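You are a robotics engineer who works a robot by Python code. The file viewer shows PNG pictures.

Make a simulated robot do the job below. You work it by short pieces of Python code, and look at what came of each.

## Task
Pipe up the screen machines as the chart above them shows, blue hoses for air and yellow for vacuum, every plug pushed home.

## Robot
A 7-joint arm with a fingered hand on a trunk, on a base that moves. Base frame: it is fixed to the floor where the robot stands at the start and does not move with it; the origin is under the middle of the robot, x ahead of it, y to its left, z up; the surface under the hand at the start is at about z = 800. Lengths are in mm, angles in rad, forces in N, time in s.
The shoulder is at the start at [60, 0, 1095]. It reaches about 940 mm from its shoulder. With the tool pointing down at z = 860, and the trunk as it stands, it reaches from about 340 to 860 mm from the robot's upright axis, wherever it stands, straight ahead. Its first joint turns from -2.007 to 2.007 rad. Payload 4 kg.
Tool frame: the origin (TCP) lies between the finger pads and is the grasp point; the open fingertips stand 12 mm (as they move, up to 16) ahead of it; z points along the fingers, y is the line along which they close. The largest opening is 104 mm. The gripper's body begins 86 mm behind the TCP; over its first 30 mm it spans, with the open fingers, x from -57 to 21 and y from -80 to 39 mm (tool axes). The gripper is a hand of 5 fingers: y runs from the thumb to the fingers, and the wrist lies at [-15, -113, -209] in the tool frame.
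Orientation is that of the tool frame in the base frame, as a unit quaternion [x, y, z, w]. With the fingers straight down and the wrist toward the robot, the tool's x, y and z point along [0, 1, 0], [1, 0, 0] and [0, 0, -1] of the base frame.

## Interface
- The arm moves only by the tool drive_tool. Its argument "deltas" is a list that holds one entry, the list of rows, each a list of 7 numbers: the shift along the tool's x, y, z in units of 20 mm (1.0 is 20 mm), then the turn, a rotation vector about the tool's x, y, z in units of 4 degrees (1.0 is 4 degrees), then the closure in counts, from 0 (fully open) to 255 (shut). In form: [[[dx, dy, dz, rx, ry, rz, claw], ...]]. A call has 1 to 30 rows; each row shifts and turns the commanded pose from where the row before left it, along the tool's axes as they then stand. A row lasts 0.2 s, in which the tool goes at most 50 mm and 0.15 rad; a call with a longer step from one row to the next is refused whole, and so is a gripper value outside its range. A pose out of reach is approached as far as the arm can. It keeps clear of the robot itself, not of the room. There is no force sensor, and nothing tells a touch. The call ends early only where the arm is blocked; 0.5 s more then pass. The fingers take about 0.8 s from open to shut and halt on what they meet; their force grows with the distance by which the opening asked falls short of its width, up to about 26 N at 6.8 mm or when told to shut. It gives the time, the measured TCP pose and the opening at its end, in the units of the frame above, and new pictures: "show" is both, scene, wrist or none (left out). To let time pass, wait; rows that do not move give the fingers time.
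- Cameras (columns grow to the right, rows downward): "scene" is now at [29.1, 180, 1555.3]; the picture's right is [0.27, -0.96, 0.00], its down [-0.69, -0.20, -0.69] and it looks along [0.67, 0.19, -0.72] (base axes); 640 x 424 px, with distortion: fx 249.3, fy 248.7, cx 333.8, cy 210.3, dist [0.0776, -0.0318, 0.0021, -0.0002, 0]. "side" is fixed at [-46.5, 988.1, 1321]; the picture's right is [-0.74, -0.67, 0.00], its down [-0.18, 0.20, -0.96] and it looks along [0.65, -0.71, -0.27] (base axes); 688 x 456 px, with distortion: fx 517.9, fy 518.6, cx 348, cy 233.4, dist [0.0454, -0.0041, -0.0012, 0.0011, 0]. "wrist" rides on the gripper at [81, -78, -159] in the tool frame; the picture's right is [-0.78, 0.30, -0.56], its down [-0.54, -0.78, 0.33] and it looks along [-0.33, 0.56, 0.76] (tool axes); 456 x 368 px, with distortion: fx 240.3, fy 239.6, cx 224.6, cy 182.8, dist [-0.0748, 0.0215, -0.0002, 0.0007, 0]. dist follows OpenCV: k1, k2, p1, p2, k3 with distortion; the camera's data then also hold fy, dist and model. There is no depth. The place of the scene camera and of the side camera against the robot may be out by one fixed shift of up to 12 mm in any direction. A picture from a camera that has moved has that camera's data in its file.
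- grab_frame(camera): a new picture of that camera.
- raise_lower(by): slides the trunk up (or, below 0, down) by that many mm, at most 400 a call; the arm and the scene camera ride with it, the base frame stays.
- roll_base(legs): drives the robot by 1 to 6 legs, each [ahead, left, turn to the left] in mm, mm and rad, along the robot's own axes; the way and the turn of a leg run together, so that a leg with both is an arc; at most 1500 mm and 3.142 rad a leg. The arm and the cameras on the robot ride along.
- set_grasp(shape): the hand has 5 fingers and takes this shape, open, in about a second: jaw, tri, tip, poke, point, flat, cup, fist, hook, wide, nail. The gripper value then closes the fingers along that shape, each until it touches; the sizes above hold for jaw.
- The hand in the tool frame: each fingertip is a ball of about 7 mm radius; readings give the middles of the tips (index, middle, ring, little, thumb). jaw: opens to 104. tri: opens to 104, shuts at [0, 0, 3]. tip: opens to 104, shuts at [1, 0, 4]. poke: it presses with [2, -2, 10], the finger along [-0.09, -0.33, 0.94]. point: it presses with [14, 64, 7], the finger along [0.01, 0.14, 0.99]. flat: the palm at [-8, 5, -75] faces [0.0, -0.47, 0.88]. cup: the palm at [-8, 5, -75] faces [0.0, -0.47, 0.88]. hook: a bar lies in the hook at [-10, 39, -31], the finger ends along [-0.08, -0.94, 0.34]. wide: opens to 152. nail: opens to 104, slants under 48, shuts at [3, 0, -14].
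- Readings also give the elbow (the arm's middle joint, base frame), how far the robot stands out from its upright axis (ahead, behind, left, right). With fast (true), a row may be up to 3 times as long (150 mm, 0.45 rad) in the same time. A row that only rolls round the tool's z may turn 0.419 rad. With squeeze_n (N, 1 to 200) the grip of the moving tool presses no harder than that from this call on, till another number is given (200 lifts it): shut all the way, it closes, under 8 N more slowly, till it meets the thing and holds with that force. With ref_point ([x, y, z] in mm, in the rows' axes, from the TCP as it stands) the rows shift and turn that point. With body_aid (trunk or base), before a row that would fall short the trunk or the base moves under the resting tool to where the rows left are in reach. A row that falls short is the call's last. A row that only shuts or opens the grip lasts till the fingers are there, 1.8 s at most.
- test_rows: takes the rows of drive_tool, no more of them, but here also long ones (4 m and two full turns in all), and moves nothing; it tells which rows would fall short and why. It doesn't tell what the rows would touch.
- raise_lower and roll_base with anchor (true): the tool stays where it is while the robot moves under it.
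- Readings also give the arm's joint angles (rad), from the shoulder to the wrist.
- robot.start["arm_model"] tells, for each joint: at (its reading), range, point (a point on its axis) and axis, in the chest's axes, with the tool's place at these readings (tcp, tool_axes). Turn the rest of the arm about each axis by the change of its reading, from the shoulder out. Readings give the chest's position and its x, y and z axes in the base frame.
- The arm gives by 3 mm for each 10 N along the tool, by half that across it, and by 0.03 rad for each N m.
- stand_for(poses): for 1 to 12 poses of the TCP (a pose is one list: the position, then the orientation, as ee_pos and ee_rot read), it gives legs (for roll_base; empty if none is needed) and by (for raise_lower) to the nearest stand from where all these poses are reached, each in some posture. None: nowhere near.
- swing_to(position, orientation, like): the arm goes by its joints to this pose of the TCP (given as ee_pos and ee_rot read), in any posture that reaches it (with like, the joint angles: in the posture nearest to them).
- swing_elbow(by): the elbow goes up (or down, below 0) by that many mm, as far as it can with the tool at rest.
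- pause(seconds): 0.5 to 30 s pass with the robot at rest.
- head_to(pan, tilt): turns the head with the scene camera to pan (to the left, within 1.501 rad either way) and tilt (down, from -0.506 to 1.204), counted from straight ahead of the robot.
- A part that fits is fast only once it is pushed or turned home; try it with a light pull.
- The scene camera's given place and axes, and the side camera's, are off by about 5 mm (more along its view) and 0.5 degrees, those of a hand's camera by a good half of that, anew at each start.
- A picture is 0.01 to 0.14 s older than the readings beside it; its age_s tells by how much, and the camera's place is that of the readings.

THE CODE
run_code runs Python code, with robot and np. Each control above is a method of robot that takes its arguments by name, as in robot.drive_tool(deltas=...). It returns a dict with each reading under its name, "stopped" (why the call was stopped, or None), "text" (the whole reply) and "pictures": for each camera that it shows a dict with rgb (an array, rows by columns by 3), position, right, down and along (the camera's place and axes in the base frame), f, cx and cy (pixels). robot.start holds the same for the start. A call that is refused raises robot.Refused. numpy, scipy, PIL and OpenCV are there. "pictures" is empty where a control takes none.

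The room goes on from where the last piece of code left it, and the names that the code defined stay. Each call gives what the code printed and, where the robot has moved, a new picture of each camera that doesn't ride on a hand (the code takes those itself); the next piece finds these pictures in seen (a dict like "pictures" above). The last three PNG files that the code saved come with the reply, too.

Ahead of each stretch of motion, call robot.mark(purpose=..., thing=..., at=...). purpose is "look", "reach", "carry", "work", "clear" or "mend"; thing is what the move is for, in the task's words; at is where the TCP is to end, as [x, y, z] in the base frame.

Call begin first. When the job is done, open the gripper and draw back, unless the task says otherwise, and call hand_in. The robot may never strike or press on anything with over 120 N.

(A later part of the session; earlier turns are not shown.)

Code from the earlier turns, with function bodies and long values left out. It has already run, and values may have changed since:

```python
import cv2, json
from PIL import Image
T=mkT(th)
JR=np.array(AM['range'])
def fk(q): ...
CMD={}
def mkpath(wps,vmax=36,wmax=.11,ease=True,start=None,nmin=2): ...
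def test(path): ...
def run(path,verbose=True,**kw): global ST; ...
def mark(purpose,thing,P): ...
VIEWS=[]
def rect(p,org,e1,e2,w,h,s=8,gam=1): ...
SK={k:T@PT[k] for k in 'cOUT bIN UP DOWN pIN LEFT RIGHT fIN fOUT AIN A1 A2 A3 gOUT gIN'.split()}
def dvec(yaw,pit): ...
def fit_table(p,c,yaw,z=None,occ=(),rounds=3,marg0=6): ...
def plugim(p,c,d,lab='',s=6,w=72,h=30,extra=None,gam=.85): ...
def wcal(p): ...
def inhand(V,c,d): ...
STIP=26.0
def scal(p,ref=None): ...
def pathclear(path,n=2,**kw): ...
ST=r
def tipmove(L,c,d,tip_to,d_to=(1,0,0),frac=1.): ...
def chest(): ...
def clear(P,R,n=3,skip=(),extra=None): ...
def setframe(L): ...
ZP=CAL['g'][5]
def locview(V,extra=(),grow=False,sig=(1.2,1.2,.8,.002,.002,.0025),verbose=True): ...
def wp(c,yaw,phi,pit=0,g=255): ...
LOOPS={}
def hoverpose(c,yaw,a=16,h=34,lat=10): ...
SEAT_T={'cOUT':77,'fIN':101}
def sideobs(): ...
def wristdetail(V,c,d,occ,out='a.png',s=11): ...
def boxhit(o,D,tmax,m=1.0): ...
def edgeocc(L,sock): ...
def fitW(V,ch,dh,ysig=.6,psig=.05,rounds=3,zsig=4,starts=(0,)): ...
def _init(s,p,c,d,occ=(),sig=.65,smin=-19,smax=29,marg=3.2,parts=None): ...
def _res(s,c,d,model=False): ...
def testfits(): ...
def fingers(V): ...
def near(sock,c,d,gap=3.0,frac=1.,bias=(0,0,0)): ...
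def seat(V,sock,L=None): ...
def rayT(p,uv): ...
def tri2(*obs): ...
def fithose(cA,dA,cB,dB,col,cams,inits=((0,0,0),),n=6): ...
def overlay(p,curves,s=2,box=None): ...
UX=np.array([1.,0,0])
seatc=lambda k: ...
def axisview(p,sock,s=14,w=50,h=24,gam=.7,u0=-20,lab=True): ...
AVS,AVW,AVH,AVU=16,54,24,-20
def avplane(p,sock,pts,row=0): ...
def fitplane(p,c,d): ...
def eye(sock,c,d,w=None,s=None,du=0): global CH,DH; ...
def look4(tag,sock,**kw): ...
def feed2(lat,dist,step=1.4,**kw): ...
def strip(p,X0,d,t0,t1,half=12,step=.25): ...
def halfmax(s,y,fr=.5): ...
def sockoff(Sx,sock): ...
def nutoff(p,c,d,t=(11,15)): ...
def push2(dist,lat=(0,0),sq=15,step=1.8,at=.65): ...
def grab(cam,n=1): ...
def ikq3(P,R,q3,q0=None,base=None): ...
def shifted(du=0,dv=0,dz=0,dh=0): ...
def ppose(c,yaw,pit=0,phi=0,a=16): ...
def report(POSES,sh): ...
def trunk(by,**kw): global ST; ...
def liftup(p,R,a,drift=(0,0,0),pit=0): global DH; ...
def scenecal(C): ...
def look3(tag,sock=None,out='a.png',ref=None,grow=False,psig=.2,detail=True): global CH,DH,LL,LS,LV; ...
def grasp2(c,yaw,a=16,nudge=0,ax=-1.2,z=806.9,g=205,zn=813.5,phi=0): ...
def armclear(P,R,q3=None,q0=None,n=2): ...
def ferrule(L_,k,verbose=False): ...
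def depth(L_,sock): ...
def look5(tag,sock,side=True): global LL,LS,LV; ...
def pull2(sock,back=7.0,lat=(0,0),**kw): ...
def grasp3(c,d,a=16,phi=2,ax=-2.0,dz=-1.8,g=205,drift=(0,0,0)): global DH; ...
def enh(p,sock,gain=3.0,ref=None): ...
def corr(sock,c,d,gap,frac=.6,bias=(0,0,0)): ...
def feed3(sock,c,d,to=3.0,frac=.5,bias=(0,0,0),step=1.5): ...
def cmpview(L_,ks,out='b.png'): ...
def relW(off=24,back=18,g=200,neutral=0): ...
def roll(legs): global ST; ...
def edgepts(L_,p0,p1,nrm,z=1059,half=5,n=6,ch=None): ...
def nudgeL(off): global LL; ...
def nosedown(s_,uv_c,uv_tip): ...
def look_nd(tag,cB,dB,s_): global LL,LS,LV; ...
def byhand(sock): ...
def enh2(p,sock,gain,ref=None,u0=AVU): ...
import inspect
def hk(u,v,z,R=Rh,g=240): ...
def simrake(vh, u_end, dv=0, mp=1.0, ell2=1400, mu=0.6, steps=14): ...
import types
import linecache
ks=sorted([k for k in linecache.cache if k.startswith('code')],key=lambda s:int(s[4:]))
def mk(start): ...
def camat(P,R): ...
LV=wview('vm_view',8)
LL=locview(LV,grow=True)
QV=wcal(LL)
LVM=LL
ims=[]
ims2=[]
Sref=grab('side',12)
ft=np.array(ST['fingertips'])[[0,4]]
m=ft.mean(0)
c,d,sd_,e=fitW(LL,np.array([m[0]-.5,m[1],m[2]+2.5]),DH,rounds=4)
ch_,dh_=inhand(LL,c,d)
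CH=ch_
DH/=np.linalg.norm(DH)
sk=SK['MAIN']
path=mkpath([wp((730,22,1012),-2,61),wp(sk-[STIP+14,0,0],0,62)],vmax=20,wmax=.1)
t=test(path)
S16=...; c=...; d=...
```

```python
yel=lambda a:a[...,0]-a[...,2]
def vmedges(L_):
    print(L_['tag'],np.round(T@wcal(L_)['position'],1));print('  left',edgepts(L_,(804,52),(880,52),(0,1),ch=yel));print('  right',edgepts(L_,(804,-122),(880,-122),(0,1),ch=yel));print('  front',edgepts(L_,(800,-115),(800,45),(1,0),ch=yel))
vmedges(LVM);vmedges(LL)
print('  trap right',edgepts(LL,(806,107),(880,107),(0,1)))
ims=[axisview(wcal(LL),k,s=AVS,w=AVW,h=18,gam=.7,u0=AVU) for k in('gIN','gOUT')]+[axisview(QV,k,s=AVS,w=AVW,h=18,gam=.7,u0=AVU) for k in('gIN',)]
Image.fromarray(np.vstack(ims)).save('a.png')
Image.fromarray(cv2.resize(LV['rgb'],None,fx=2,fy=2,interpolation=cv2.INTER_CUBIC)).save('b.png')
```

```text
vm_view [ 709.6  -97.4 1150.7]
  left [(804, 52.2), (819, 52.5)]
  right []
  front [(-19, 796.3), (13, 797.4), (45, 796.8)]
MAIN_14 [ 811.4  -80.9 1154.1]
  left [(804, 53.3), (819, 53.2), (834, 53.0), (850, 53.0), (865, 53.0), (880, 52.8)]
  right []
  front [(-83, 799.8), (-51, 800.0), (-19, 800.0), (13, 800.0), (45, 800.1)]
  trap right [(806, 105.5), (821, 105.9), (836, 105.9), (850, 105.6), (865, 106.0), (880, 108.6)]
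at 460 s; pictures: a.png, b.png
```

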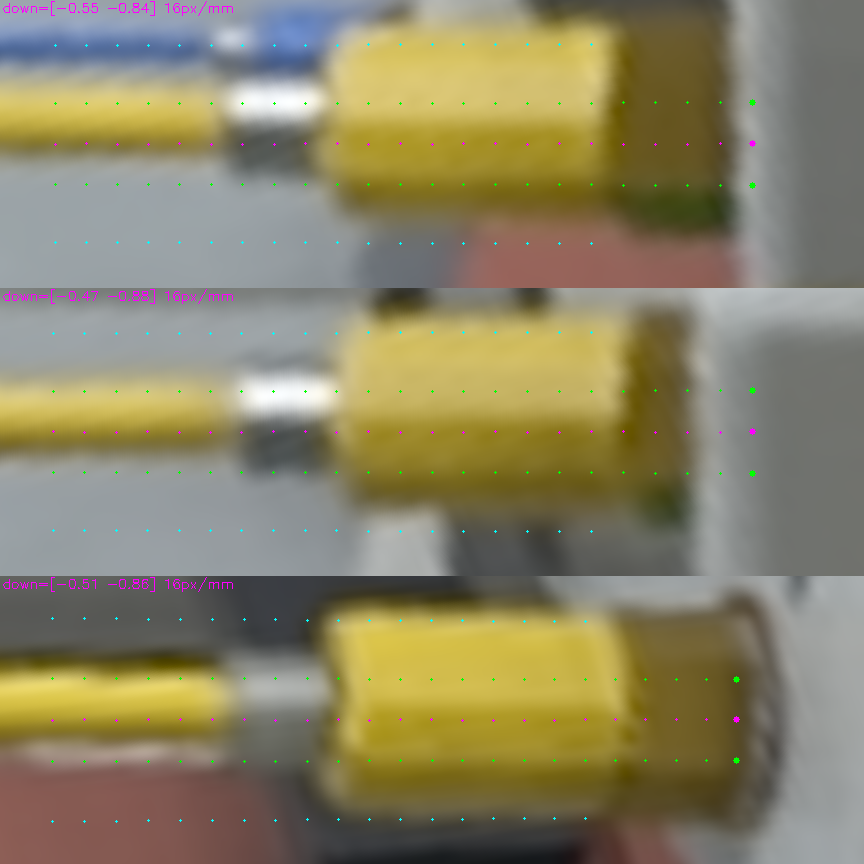

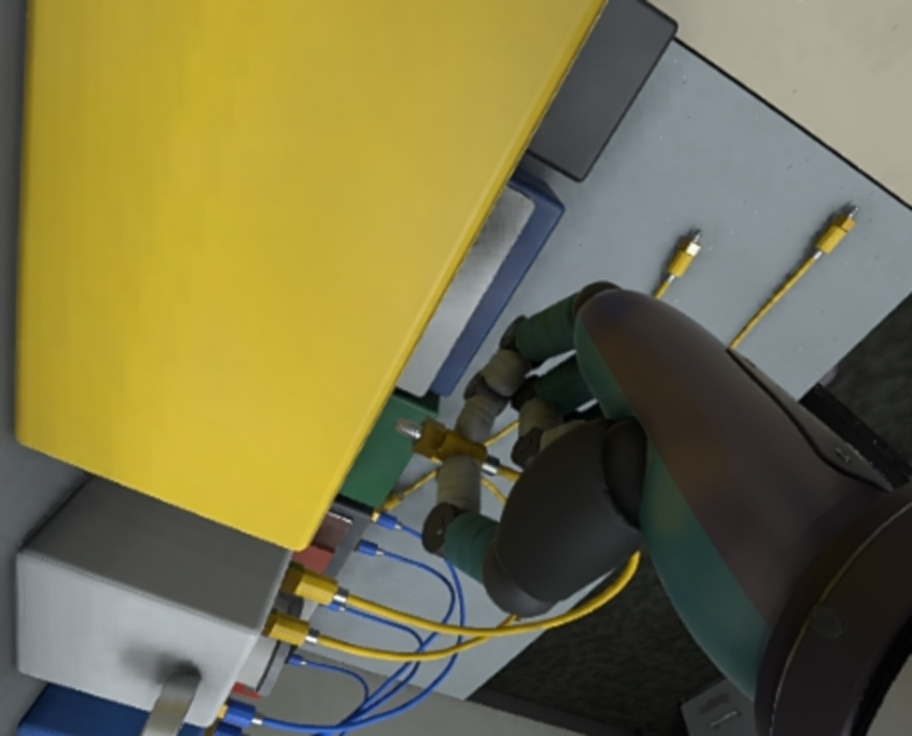

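```python
def vmnudge(ref=52.3,apply=True):
    e=edgepts(LL,(804,52),(850,52),(0,1),ch=yel);v=np.median([b for a,b in e]);o=T@wcal(LL)['position']
    r=np.array([0,52-o[1],1059-o[2]]);r/=np.linalg.norm(r);n=np.array([0,-r[2],r[1]]);off=-n*(v-ref)*n[1]
    print('edge',v,'nudge',np.round(off,2))
    if apply: nudgeL(off)
    return off
def eye2(sock,c,d,w,s,off):
    c1,d1=eye(sock,c,d,w=w);nudgeL(off);return eye(sock,c1+off,d1,s=s)
off=vmnudge(apply=False)
c,d=eye2('MAIN',c,d,((100,177),(540,195)),((250,554),(500,570)),off)
CH0,DH0=CH.copy(),DH.copy()
mark('work','push the yellow plug home in vacuum manifold MAIN',SK['MAIN']-[16,-10,6])
near('MAIN',c,d,gap=3.5,frac=.7,bias=(0,0,0.2));c,d=look4('MAIN_3','MAIN',grow=True);depth(LL,'MAIN');byhand('MAIN');off=vmnudge(apply=False)
S16=grab('side',16);Image.fromarray(np.vstack([enh(S16,'MAIN',3.0),enh(S16,'MAIN',3.0,Sref)])).save('b.png')
```

```text
edge 53.1 nudge [-0.   -0.27 -0.38]
eye tip [-12.5   0.3  -0.9] yaw,pit [-1.7 -1.6] inhand [  4.2  -2.  -11.8] [ 0.98  -0.005  0.198]
eye tip [-12.6  -0.5  -0.4] yaw,pit [-4.1  1.7] inhand [  4.   -1.6 -11. ] [ 0.99  -0.037  0.134]
[(21.6, 'thIP', 'VM', 3), (23.1, 'thIP', 'VM', 2)]
t 461.2 P [ 765.3   34.8 1007.6] err [-0.6 -0.  -1.3] roterr [0.02 0.01 0.64] gap 5.7 idx [5.5, 8.0, -14.3] th [3.9, -12.2, -15.0] q [-0.02  1.06 -0.87  1.1   1.15  1.53  0.9 ] elb [ 477.  135. 1306.]
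loc MAIN_3 specks 8 matched 8 shift [-0.15 -0.32 -0.31] [ 0.   -0.02 -0.11] rms px 0.19
   offset [-0.02 -0.6  -0.63]
wrist inhand [  3.7  -2.1 -10.7] [ 0.987 -0.091  0.136] tip [-5.4  1.8  1. ] yaw,pit [0.7 2.9]
both inhand [  4.9  -3.1 -12.7] [ 0.97  -0.042  0.239] tip [-4.5  2.1  0.5] yaw,pit [ 4.7 -2.4]
sd [0.28 0.27 0.24 0.02 0.01] [9.0, 4.3] tips apart 20.3 mid [  4.7  -2.1 -14.6]
real err [ 0.   0.8 -0.9]
ferrule u (seated about -29.7): {'cOUT': -28.45, 'A3': -29.05}
tip by kept in-hand pose [-5.1  0.5 -0.4]
edge 51.4 nudge [0.   0.31 0.43]
at 461 s; pictures: scene, side, c.png, a.png, b.png
```

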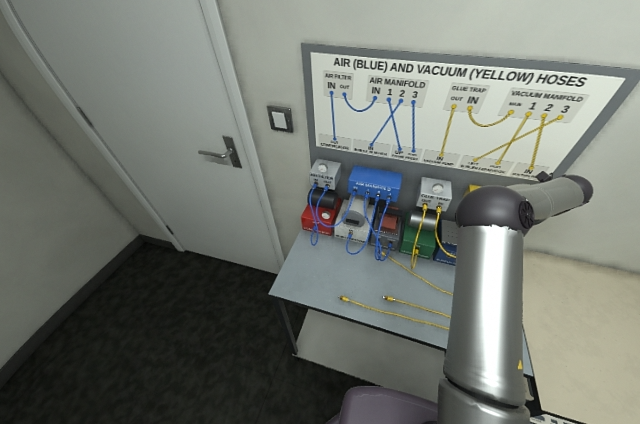

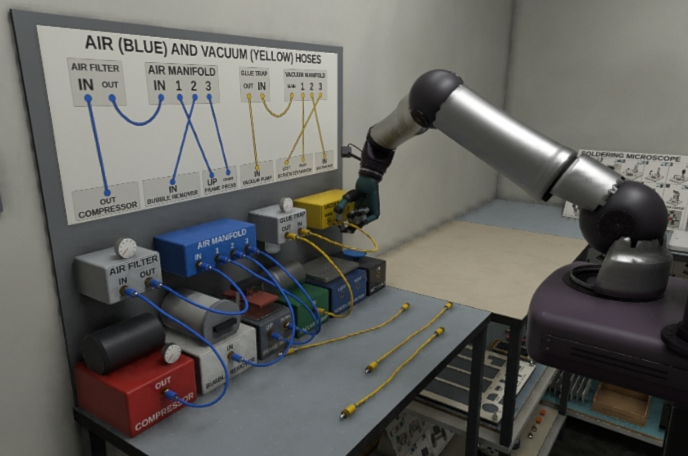

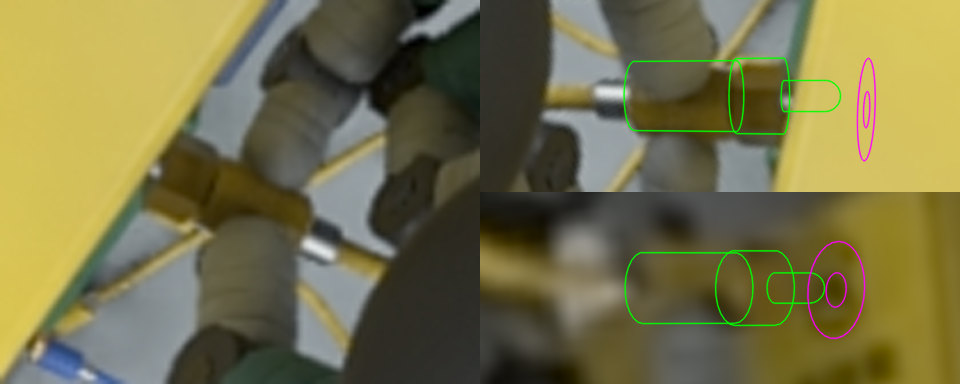

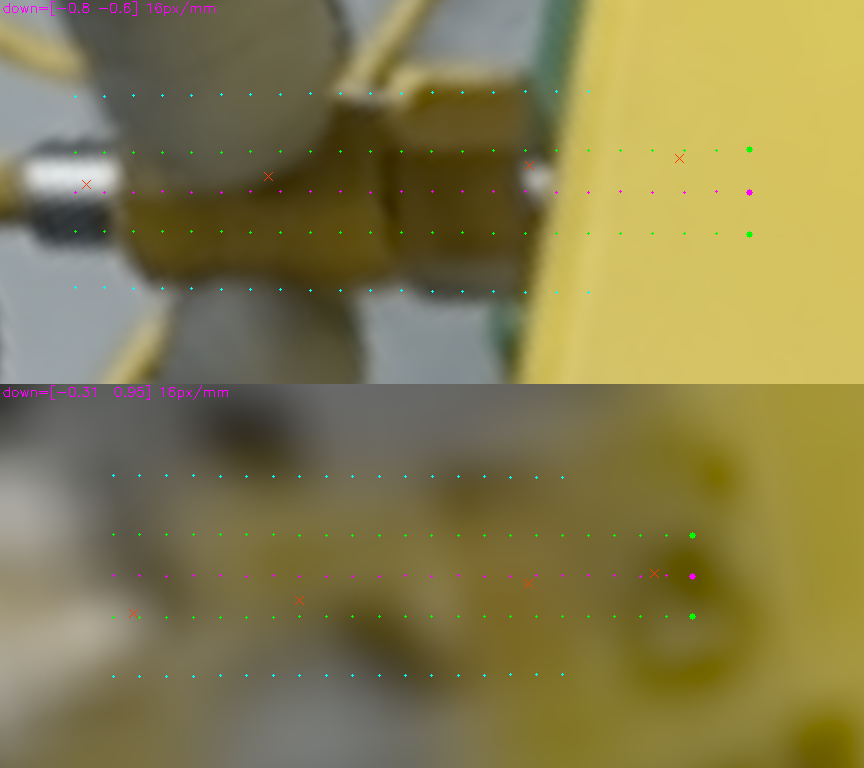

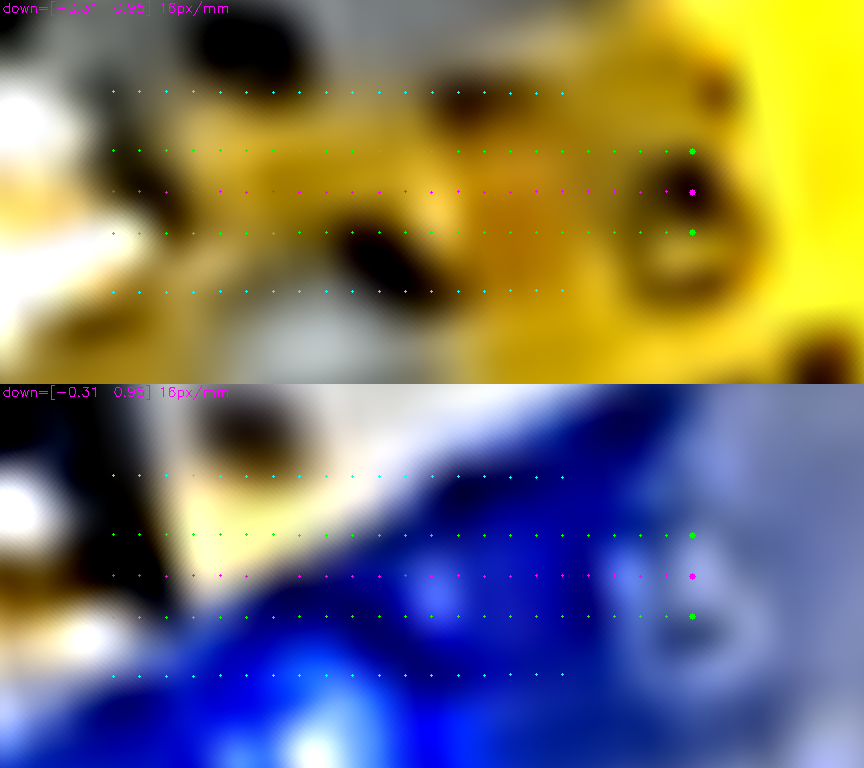

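```python
feed2((-.7,-.2),7.7);look5('MAIN_f','MAIN');vmnudge(apply=False)
S16=grab('side',12);Image.fromarray(np.vstack([enh(S16,'MAIN',3.0)])).save('b.png')
```

```text
t 462.9 P [ 773.3   33.6 1007.4] err [-0.3 -0.5 -1.3] roterr [ 0.02 -0.03  0.48] gap 5.7 idx [4.2, 7.8, -14.3] th [3.9, -12.2, -15.0] q [-0.    1.08 -0.86  1.05  1.15  1.53  0.92] elb [ 478.  133. 1298.]
loc MAIN_f specks 9 matched 7 shift [ 0.65 -0.27  0.32] [-0.04  0.   -0.12] rms px 0.19
   offset [1.19 0.21 0.13]
real err [-0.3 -0.4 -0.1] tip by in-hand [2.8 0.2 1.1]
seat 3.64 inhand [14.1 -3.9 -7.2]
ferrule u (seated about -29.7): {}
edge 51.4 nudge [0.   0.31 0.43]
at 463 s; pictures: scene, side, a.png, b.png
```

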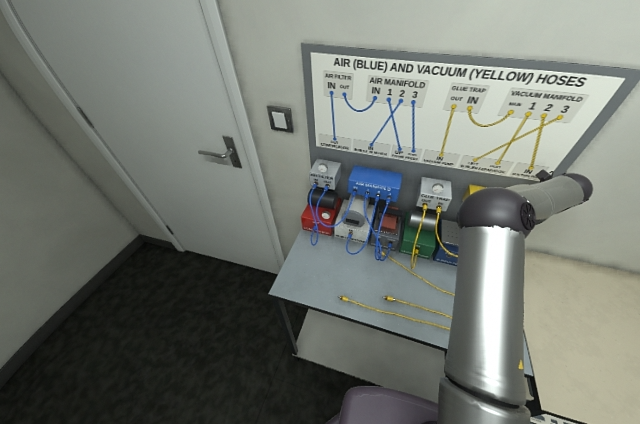

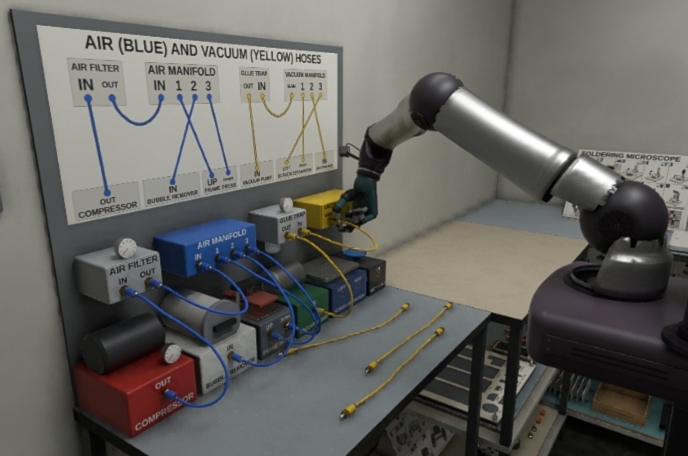

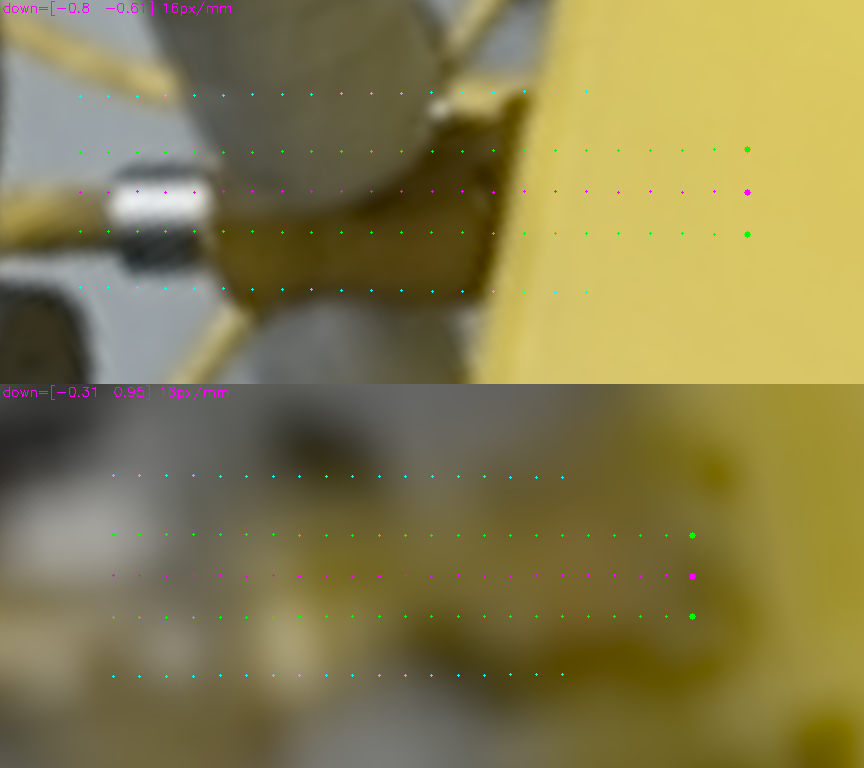

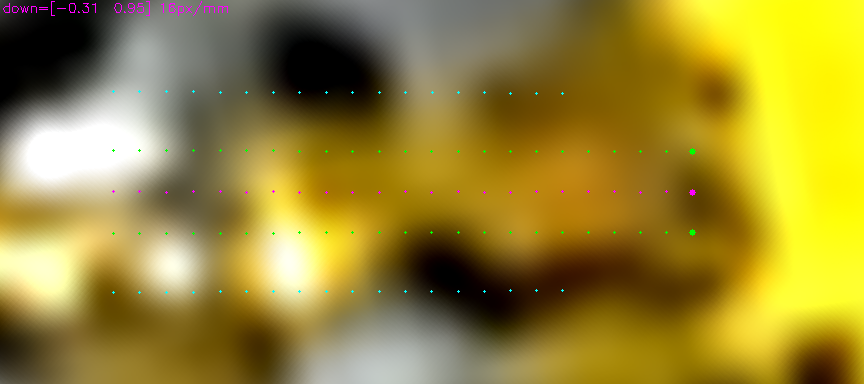

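```python
def push3(c,d,dist,lat=(0,0),frac=.8,sq=15,step=1.8,at=.65,rat=.4):
    P0,R0=CMD['P'].copy(),CMD['R'];n=int(np.ceil(dist/step));l=np.array([0,lat[0],lat[1]]);path=[]
    for t in np.linspace(0,dist,n+1)[1:]:
        P1,R1=tipmove(LL,c,d,c+d*STIP+[t,0,0]+l*min(1,t/(dist*at)),frac=frac*min(1,t/(dist*rat)));path.append((P1,R1,255))
    print(np.round(path[-1][0]-P0,1));run(path,squeeze_n=sq)
tip=SK['MAIN']+[2,0,0];d=dvec(np.radians(4.3),np.radians(-3));c=tip-d*STIP
push3(c,d,12.5,(1.0,1.2),frac=.85);look5('MAIN_p','MAIN');vmnudge(apply=False)
Image.fromarray(np.vstack([axisview(wcal(LL),k,s=AVS,w=AVW,h=18,gam=.7,u0=AVU) for k in('MAIN','gIN')])).save('b.png')
print({k:ferrule(LL,k) for k in('MAIN','gIN','gOUT')})
```

```text
[13.4  2.8 -0. ]
t 464.6 P [ 784.    35.5 1007.5] err [-3.  -1.4 -1.2] roterr [0.11 0.11 0.3 ] gap 5.7 idx [4.7, 8.2, -14.2] th [1.5, -11.9, -16.6] q [-0.02  1.07 -0.85  1.09  1.19  1.46  0.95] elb [ 475.  138. 1306.]
loc MAIN_p specks 7 matched 7 shift [-0.1  -0.22 -0.11] [-0.02 -0.04 -0.08] rms px 0.17
   offset [ 0.11  0.38 -0.07]
real err [-3.3 -0.5 -1.5] tip by in-hand [12.3  0.9  0.9]
seat -0.98 inhand [  0.9  -2.4 -13.3]
ferrule u (seated about -29.7): {'MAIN': -29.5}
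edge 51.9 nudge [0.   0.14 0.19]
{'MAIN': (np.float64(-29.5), np.float64(6.6), np.float64(-0.5), 216), 'gIN': (np.float64(-30.05), np.float64(23.9), np.float64(-2.0), 227), 'gOUT': (np.float64(-30.05), np.float64(23.9), np.float64(-1.5), 233)}
at 465 s; pictures: scene, side, a.png, b.png
```

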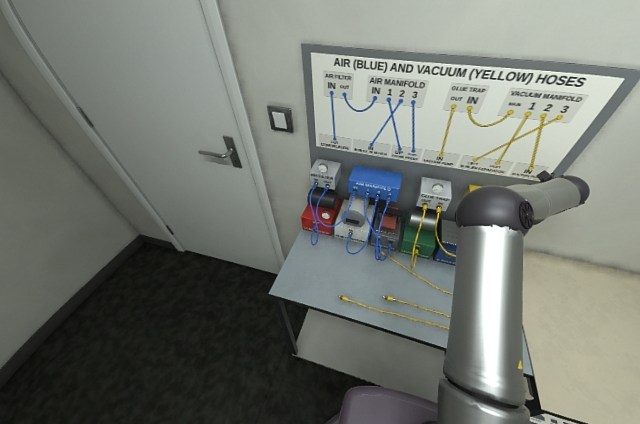

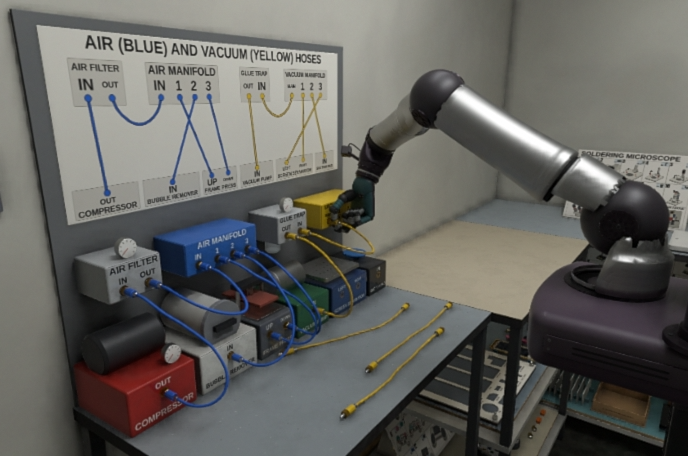

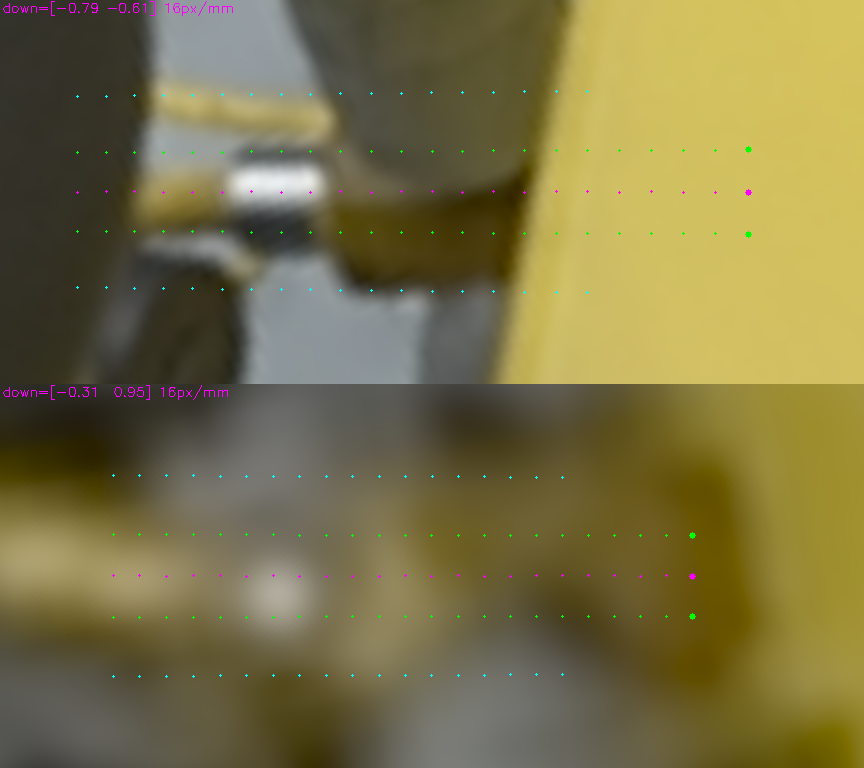

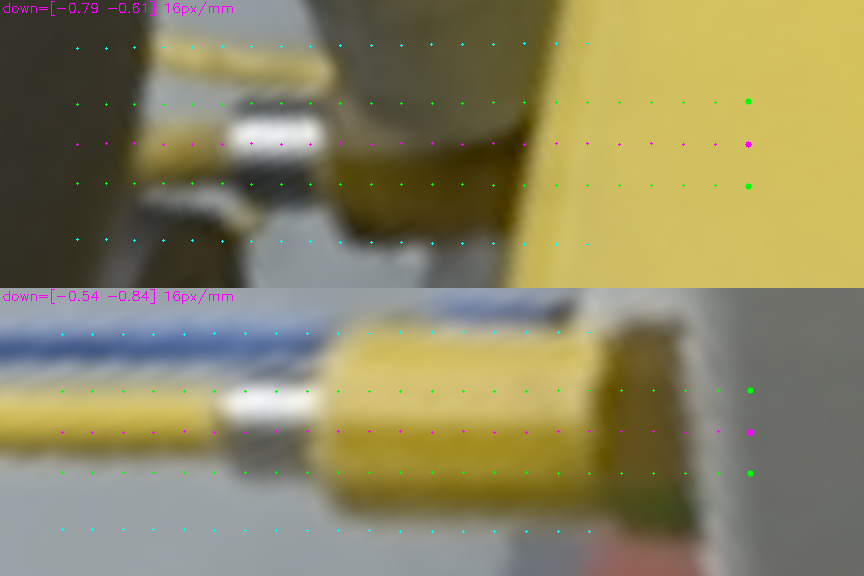

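```python
mark('work','yellow hose plug at vacuum manifold MAIN: light pull check',CMD['P']-[10,0,0])
pull2('MAIN',10.5,(-.4,0))
S=grab('side',6);s_=scal(S);Lq=locview(VIEWS[-1],verbose=False)
X=fithose(seatc('gIN'),UX,seatc('MAIN'),UX,'y',[s_,wcal(Lq),scenecal(grab('scene',3))],inits=((0,0,-40),(0,0,-10)));print(np.round(X[::5]))
Image.fromarray(np.hstack([overlay(s_,[X],2,(260,150,460,350)),overlay(wcal(Lq),[X],2,(130,168,400,368))])).save('b.png')
cY1,yY1,e=fit_table(QV,np.r_[628,-52,ZP],np.radians(-85),z=ZP,rounds=3,marg0=6);print(np.round(cY1,1),np.degrees(yY1),e)
```

```text
t 465.7 P [ 779.6   38.1 1009. ] err [3.1 1.6 0.3] roterr [ 0.19 -0.28  0.48] gap 5.5 idx [4.7, 8.2, -14.2] th [5.2, -12.1, -15.4] q [-0.03  1.04 -0.85  1.13  1.19  1.45  0.92] elb [ 474.  139. 1310.]
seat pulled -1.27 tool moved [-3.87  1.18  0.47] real err [ 3.4  1.1 -1. ]
ferrule u (seated about -29.7): {'MAIN': -29.85}
[[ 767.  133. 1015.]
 [ 743.  135. 1013.]
 [ 725.  139. 1010.]
 [ 709.  141. 1006.]
 [ 695.  140. 1003.]
 [ 678.  135.  999.]
 [ 659.  124.  994.]
 [ 643.  109.  987.]
 [ 637.   91.  983.]
 [ 650.   70.  990.]
 [ 685.   48. 1003.]
 [ 735.   30. 1013.]]
[628.4 -53.2 806.4] -82.89053366604443 5.476563669487229
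at 466 s; pictures: scene, side, a.png, b.png
```

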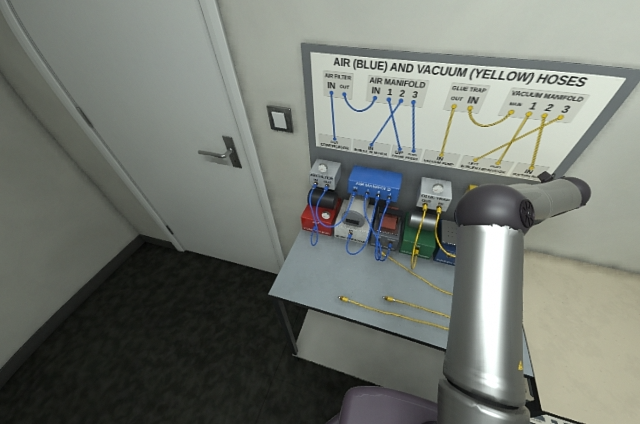

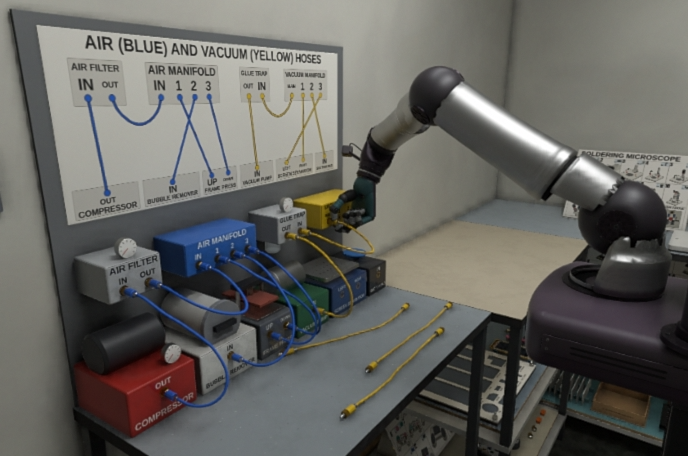

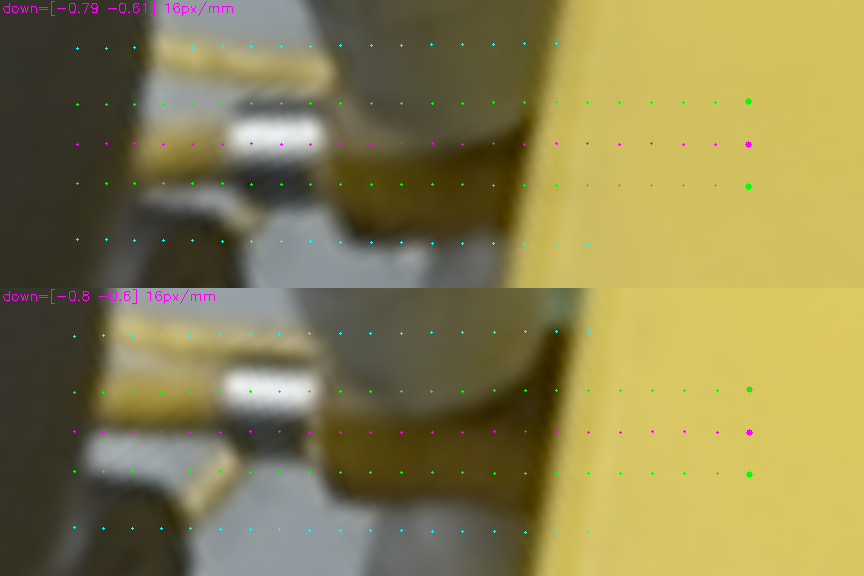

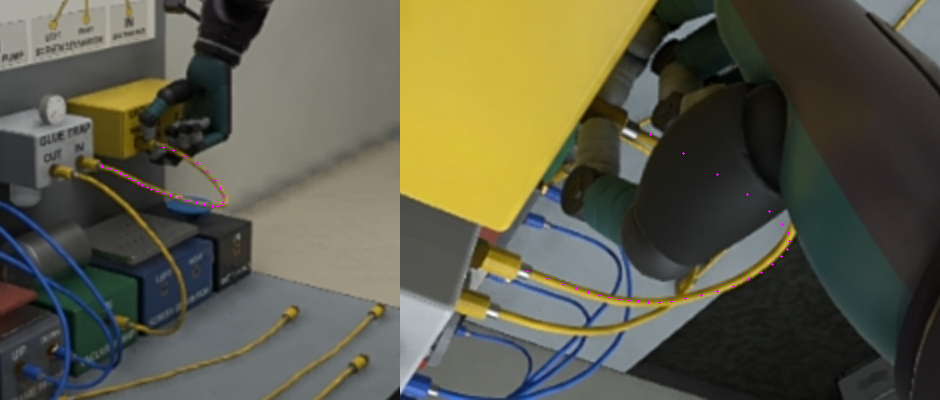

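```python
SEAT_T['MAIN']=ST['time']
LOOPS['g-M']=(X,2.5)
def plugpts(k): return (SK[k]-np.outer(np.linspace(2,32,7),UX),7.)
for k in('MAIN','gIN','gOUT','pIN'): LOOPS['pl_'+k]=plugpts(k)
qr=[-0.13,1.4,-0.98,1.41,1.17,1.67,2.56]
def chk(nm,P_,R_,q0=qr,q3s=(-.7,-.9,-1.1)):
    o=[]
    for q3 in q3s:
        q_,e,el=ikq3(P_,R_,q3,q0);o.append((q3,armclear(P_,R_,q3,q0,1)[0],round(float(np.minimum(q_-JR[:,0],JR[:,1]-q_).min()),2) if e<1 else -9))
    print(nm,clear(P_,R_,2,skip=('table',),extra=LOOPS),o)
for a in(16,4,0,-5,-10): chk(('Y1R',a),*ppose(np.r_[cY1[:2],807],-83,a=a))
for c_,yw_ in(((600,-112),-85),((590,-115),-90),((590,-118),-75),((547,-118),-90)): chk((c_,yw_),*ppose(np.r_[c_,807],yw_))
qh_=[-0.3,1.4,-.9,1.6,1.2,.8,-1.0]
for c_,yw_ in(((575,295),115),((560,290),120),((553,215),100),((555,120),115),((505,365),90)): chk((c_,yw_),*ppose(np.r_[c_,807],yw_),q0=qh_)
chk('LEFT',*ppose(seatc('LEFT'),0,0,62,10),q0=ST['joint angles'])
```

```text
('Y1R', 16) [(-20.0, 'wrist', 'g-M'), (-3.1, 'wrist', 'pl_MAIN')] [(-0.7, (-36.2, 'g-M'), 0.93), (-0.9, (-34.1, 'g-M'), 0.93), (-1.1, (-31.5, 'g-M'), 0.93)]
('Y1R', 4) [(-3.0, 'wrist', 'g-M'), (0.8, 'wrist', 'pl_MAIN')] [(-0.7, (-19.5, 'g-M'), 0.95), (-0.9, (-23.9, 'g-M'), 0.95), (-1.1, (-29.4, 'g-M'), 0.95)]
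('Y1R', 0) [(8.9, 'wrist', 'g-M'), (9.7, 'wrist', 'pl_MAIN')] [(-0.7, (-7.5, 'g-M'), 0.97), (-0.9, (-13.3, 'g-M'), 0.97), (-1.1, (-21.0, 'g-M'), 0.97)]
('Y1R', -5) [(19.3, 'wrist', 'VM'), (23.3, 'wrist', 'pl_MAIN')] [(-0.7, (6.2, 'g-M'), 1.0), (-0.9, (-0.7, 'g-M'), 1.0), (-1.1, (-9.9, 'g-M'), 1.0)]
('Y1R', -10) [(17.2, 'wrist', 'VM'), (22.7, 'cam', 'plate')] [(-0.7, (13.2, 'VM'), 1.03), (-0.9, (11.2, 'g-M'), 1.03), (-1.1, (0.3, 'g-M'), 1.03)]
((600, -112), -85) [(28.1, 'wrist', 'g-M'), (40.2, 'wrist', 'pl_MAIN')] [(-0.7, (4.4, 'g-M'), 0.89), (-0.9, (-3.8, 'g-M'), 0.89), (-1.1, (-13.8, 'g-M'), 0.89)]
((590, -115), -90) [(40.5, 'wrist', 'g-M'), (51.1, 'wrist', 'pl_MAIN')] [(-0.7, (14.5, 'g-M'), 0.89), (-0.9, (5.1, 'g-M'), 0.89), (-1.1, (-6.3, 'g-M'), 0.89)]
((590, -118), -75) [(24.4, 'wrist', 'g-M'), (54.1, 'wrist', 'pl_MAIN')] [(-0.7, (7.3, 'g-M'), 0.8), (-0.9, (0.3, 'g-M'), 0.8), (-1.1, (-8.9, 'g-M'), 0.8)]
((547, -118), -90) [(55.6, 'wrist', 'g-M'), (78.4, 'wrist', 'plate')] [(-0.7, (34.9, 'g-M'), 0.75), (-0.9, (25.4, 'g-M'), 0.75), (-1.1, (14.2, 'g-M'), 0.75)]
((575, 295), 115) [(20.9, 'iMCP', 'U-A1b'), (26.4, 'palm', 'D-A3')] [(-0.7, (101.5, 'g-p'), 0.26), (-0.9, (101.5, 'g-p'), 0.25), (-1.1, (101.5, 'g-p'), 0.28)]
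((560, 290), 120) [(35.0, 'iMCP', 'U-A1b'), (37.2, 'palmE2', 'g-p')] [(-0.7, (105.5, 'g-p'), 0.19), (-0.9, (105.5, 'g-p'), 0.17), (-1.1, (105.5, 'g-p'), 0.19)]
((553, 215), 100) [(31.8, 'iMCP', 'g-p'), (38.5, 'palm', 'g-p')] [(-0.7, (137.4, 'g-M'), 0.16), (-0.9, (137.4, 'g-M'), 0.17), (-1.1, (137.4, 'g-M'), 0.22)]
((555, 120), 115) [(54.7, 'iMCP', 'g-p'), (59.2, 'iPIP', 'g-p')] [(-0.7, (120.5, 'g-M'), -0.03), (-0.9, (117.4, 'g-M'), -0.08), (-1.1, (115.0, 'g-M'), -0.09)]
((505, 365), 90) [(83.0, 'iMCP', 'b-A2'), (87.9, 'iPIP', 'b-A2')] [(-0.7, (153.0, 'table'), 0.39), (-0.9, (153.0, 'table'), 0.48), (-1.1, (153.0, 'table'), 0.43)]
LEFT [(0.9, 'cam', 'VM'), (5.7, 'iPIP', 'low')] [(-0.7, (59.0, 'g-M'), 0.42), (-0.9, (51.4, 'g-M'), 0.29), (-1.1, (40.3, 'g-M'), 0.18)]
at 466 s; pictures: none, as the robot has not moved
```

```python
A1_=-9
W=relW(neutral=3.2);W[1]=(W[1][0]+[0,0,8],W[1][1],200)
def pz(c,yw,phi,a,g=200): P_,R_=ppose(c,yw,0,phi,a);return (P_,R_,g)
Hv=hoverpose(cY1,-83,a=A1_,h=28,lat=3)
wpsA=W+[pz((668,-42,1000),-40,36,8),pz((622,-64,900),-80,6,-7,205),Hv]
path=mkpath(wpsA,vmax=36,wmax=.125,start=(CMD['P']+[3.2,0,0],CMD['R'],200))
print(len(path),pathclear(path[2:],4,extra={k:v for k,v in LOOPS.items() if k!='pl_MAIN'}),test(path))
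q0=ST['joint angles']
for i,(p_,r_,g_) in enumerate(path):
    q0,e,el=ikq3(p_,r_,-.85,q0)
    if i%2==0 or i==len(path)-1: print(i,np.round(p_),armclear(p_,r_,-.85,q0),clear(p_,r_,1,extra=LOOPS),np.round(q0,2))
```

```text
18 [(14.6, 'wrist', 'VM', 15), (20.0, 'wrist', 'VM', 14), (29.9, 'iTip', 'g-M', 0), (31.5, 'wrist', 'VM', 13)] every row is in reach
fingertips at the last pose, as now bent (base frame): [[627.0, 23.0, 834.0], [635.0, 32.0, 880.0], [633.0, 47.0, 889.0], [632.0, 58.0, 896.0], [646.0, 28.0, 835.0]]
0 [ 777.   26. 1014.] [(124.7, 'VM'), (124.8, 'panel')] [(-1.1, 'iTip', 'pl_MAIN')] [ 1.32  1.9  -0.85  1.13  2.74  1.08 -0.78]
2 [ 746.    6. 1030.] [(160.6, 'panel'), (165.3, 'VM')] [(29.1, 'iTip', 'pl_MAIN')] [ 4.12  3.41 -0.85  1.31  5.87  0.27 -4.2 ]
4 [ 714.  -13. 1019.] [(190.1, 'VM'), (195.6, 'panel')] [(46.4, 'thTip', 'g-M')] [ 7.07  4.6  -0.85  2.01  9.11 -1.01 -7.69]
6 [ 687.  -28. 1001.] [(198.4, 'VM'), (204.1, 'g-M')] [(51.0, 'thIP', 'g-M')] [ 10.08   5.52  -0.85   3.1   12.56  -2.81 -11.3 ]
8 [666. -39. 981.] [(184.3, 'g-M'), (187.6, 'VM')] [(57.1, 'thIP', 'g-M')] [ 13.04   6.29  -0.85   4.46  16.15  -5.12 -14.86]
10 [646. -49. 957.] [(157.1, 'VM'), (160.3, 'g-M')] [(73.8, 'thIP', 'g-M')] [ 15.91   7.02  -0.85   5.87  17.22  -7.55 -15.63]
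12 [629. -57. 927.] [(114.1, 'VM'), (125.7, 'g-M')] [(87.7, 'flange', 'g-M')] [ 18.67   7.84  -0.85   7.21  16.92  -9.62 -14.73]
14 [622. -60. 888.] [(57.4, 'VM'), (82.7, 'g-M')] [(61.4, 'wrist', 'VM')] [ 21.31   8.86  -0.85   8.39  16.37 -11.23 -13.3 ]
16 [628. -51. 833.] [(16.0, 'VM'), (36.0, 'pl_MAIN')] [(20.0, 'wrist', 'VM')] [ 23.82  10.24  -0.85   9.33  15.71 -12.55 -11.64]
17 [630. -48. 821.] [(10.6, 'VM'), (30.2, 'pl_MAIN')] [(14.6, 'wrist', 'VM')] [ 25.05  11.    -0.85   9.75  15.37 -13.18 -10.79]
at 466 s; pictures: scene, side
```

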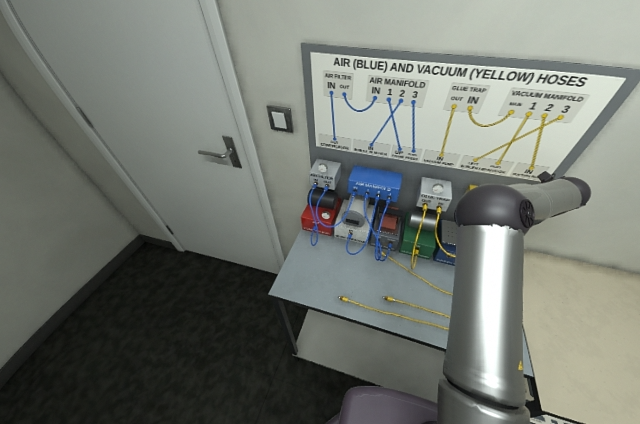

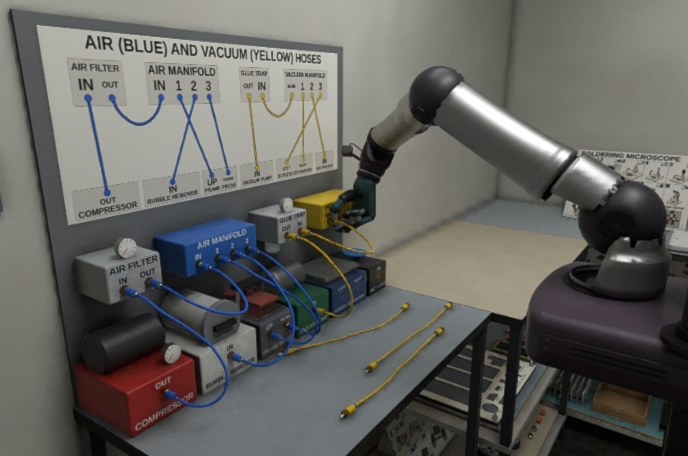

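```python
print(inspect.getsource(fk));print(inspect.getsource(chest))
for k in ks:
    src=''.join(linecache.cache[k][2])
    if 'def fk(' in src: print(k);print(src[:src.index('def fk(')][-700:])
import dis,builtins
used={}
for k,v in list(globals().items()):
    if isinstance(v,types.FunctionType) and v.__code__.co_filename.startswith('code'):
        st_=[v.__code__]
        while st_:
            co=st_.pop();st_+=[c_ for c_ in co.co_consts if isinstance(c_,types.CodeType)]
            for ins in dis.get_instructions(co):
                if ins.opname=='LOAD_GLOBAL' and not hasattr(builtins,ins.argval) and not callable(globals().get(ins.argval)) and not isinstance(globals().get(ins.argval),types.ModuleType): used.setdefault(ins.argval,set()).add(k)
print({k:sorted(v)[:4] for k,v in used.items()})
```

```text
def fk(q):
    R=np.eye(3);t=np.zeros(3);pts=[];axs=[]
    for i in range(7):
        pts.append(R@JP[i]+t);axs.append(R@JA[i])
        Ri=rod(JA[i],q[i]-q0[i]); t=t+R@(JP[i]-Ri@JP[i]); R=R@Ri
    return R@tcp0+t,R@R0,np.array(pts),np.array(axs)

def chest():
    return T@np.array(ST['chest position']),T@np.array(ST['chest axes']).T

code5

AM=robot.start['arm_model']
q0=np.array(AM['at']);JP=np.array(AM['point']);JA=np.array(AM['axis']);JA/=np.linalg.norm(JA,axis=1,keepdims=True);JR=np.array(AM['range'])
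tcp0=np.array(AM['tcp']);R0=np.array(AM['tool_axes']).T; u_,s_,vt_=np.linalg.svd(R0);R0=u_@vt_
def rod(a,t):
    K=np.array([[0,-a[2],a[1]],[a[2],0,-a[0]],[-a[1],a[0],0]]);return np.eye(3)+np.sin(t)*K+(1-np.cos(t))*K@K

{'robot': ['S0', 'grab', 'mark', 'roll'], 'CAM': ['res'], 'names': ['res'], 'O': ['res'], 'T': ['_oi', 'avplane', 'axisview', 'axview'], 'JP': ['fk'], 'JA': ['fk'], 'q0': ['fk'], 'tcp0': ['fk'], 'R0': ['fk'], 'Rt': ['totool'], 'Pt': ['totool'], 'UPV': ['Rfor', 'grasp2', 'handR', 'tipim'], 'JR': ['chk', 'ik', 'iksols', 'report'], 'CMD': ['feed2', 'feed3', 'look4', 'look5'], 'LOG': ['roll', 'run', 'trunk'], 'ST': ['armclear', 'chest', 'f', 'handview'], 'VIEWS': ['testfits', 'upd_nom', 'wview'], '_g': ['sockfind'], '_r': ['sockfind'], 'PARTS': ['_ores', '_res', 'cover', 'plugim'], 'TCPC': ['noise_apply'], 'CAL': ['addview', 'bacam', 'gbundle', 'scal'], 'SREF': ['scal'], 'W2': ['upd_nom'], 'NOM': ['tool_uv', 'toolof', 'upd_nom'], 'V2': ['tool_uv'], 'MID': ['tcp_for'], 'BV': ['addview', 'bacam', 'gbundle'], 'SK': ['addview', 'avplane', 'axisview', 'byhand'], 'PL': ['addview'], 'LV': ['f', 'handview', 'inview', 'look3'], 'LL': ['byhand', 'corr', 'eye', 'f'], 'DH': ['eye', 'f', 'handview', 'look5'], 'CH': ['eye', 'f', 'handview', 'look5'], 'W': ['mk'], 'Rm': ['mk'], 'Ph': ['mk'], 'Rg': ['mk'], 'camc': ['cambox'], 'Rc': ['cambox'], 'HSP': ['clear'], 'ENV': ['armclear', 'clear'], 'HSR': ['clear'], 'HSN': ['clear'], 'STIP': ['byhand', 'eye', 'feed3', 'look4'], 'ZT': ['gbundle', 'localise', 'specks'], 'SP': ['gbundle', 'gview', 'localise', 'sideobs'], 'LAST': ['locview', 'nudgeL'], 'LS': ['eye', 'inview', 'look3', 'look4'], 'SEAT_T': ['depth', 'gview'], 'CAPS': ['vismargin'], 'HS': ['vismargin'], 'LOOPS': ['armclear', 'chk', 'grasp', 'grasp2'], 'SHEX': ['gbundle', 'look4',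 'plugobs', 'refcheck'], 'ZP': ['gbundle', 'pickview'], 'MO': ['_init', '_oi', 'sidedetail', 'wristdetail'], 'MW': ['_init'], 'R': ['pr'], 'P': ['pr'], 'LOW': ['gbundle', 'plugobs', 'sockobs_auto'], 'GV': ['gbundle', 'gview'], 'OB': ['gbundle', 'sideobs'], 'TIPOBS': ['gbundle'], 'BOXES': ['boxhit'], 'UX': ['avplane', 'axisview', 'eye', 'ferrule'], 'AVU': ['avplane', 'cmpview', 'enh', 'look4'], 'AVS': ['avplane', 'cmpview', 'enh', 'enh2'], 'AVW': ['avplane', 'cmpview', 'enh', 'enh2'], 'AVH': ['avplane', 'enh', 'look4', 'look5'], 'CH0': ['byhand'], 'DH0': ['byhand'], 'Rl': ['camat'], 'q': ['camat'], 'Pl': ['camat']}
at 466 s; pictures: none, as the robot has not moved
```

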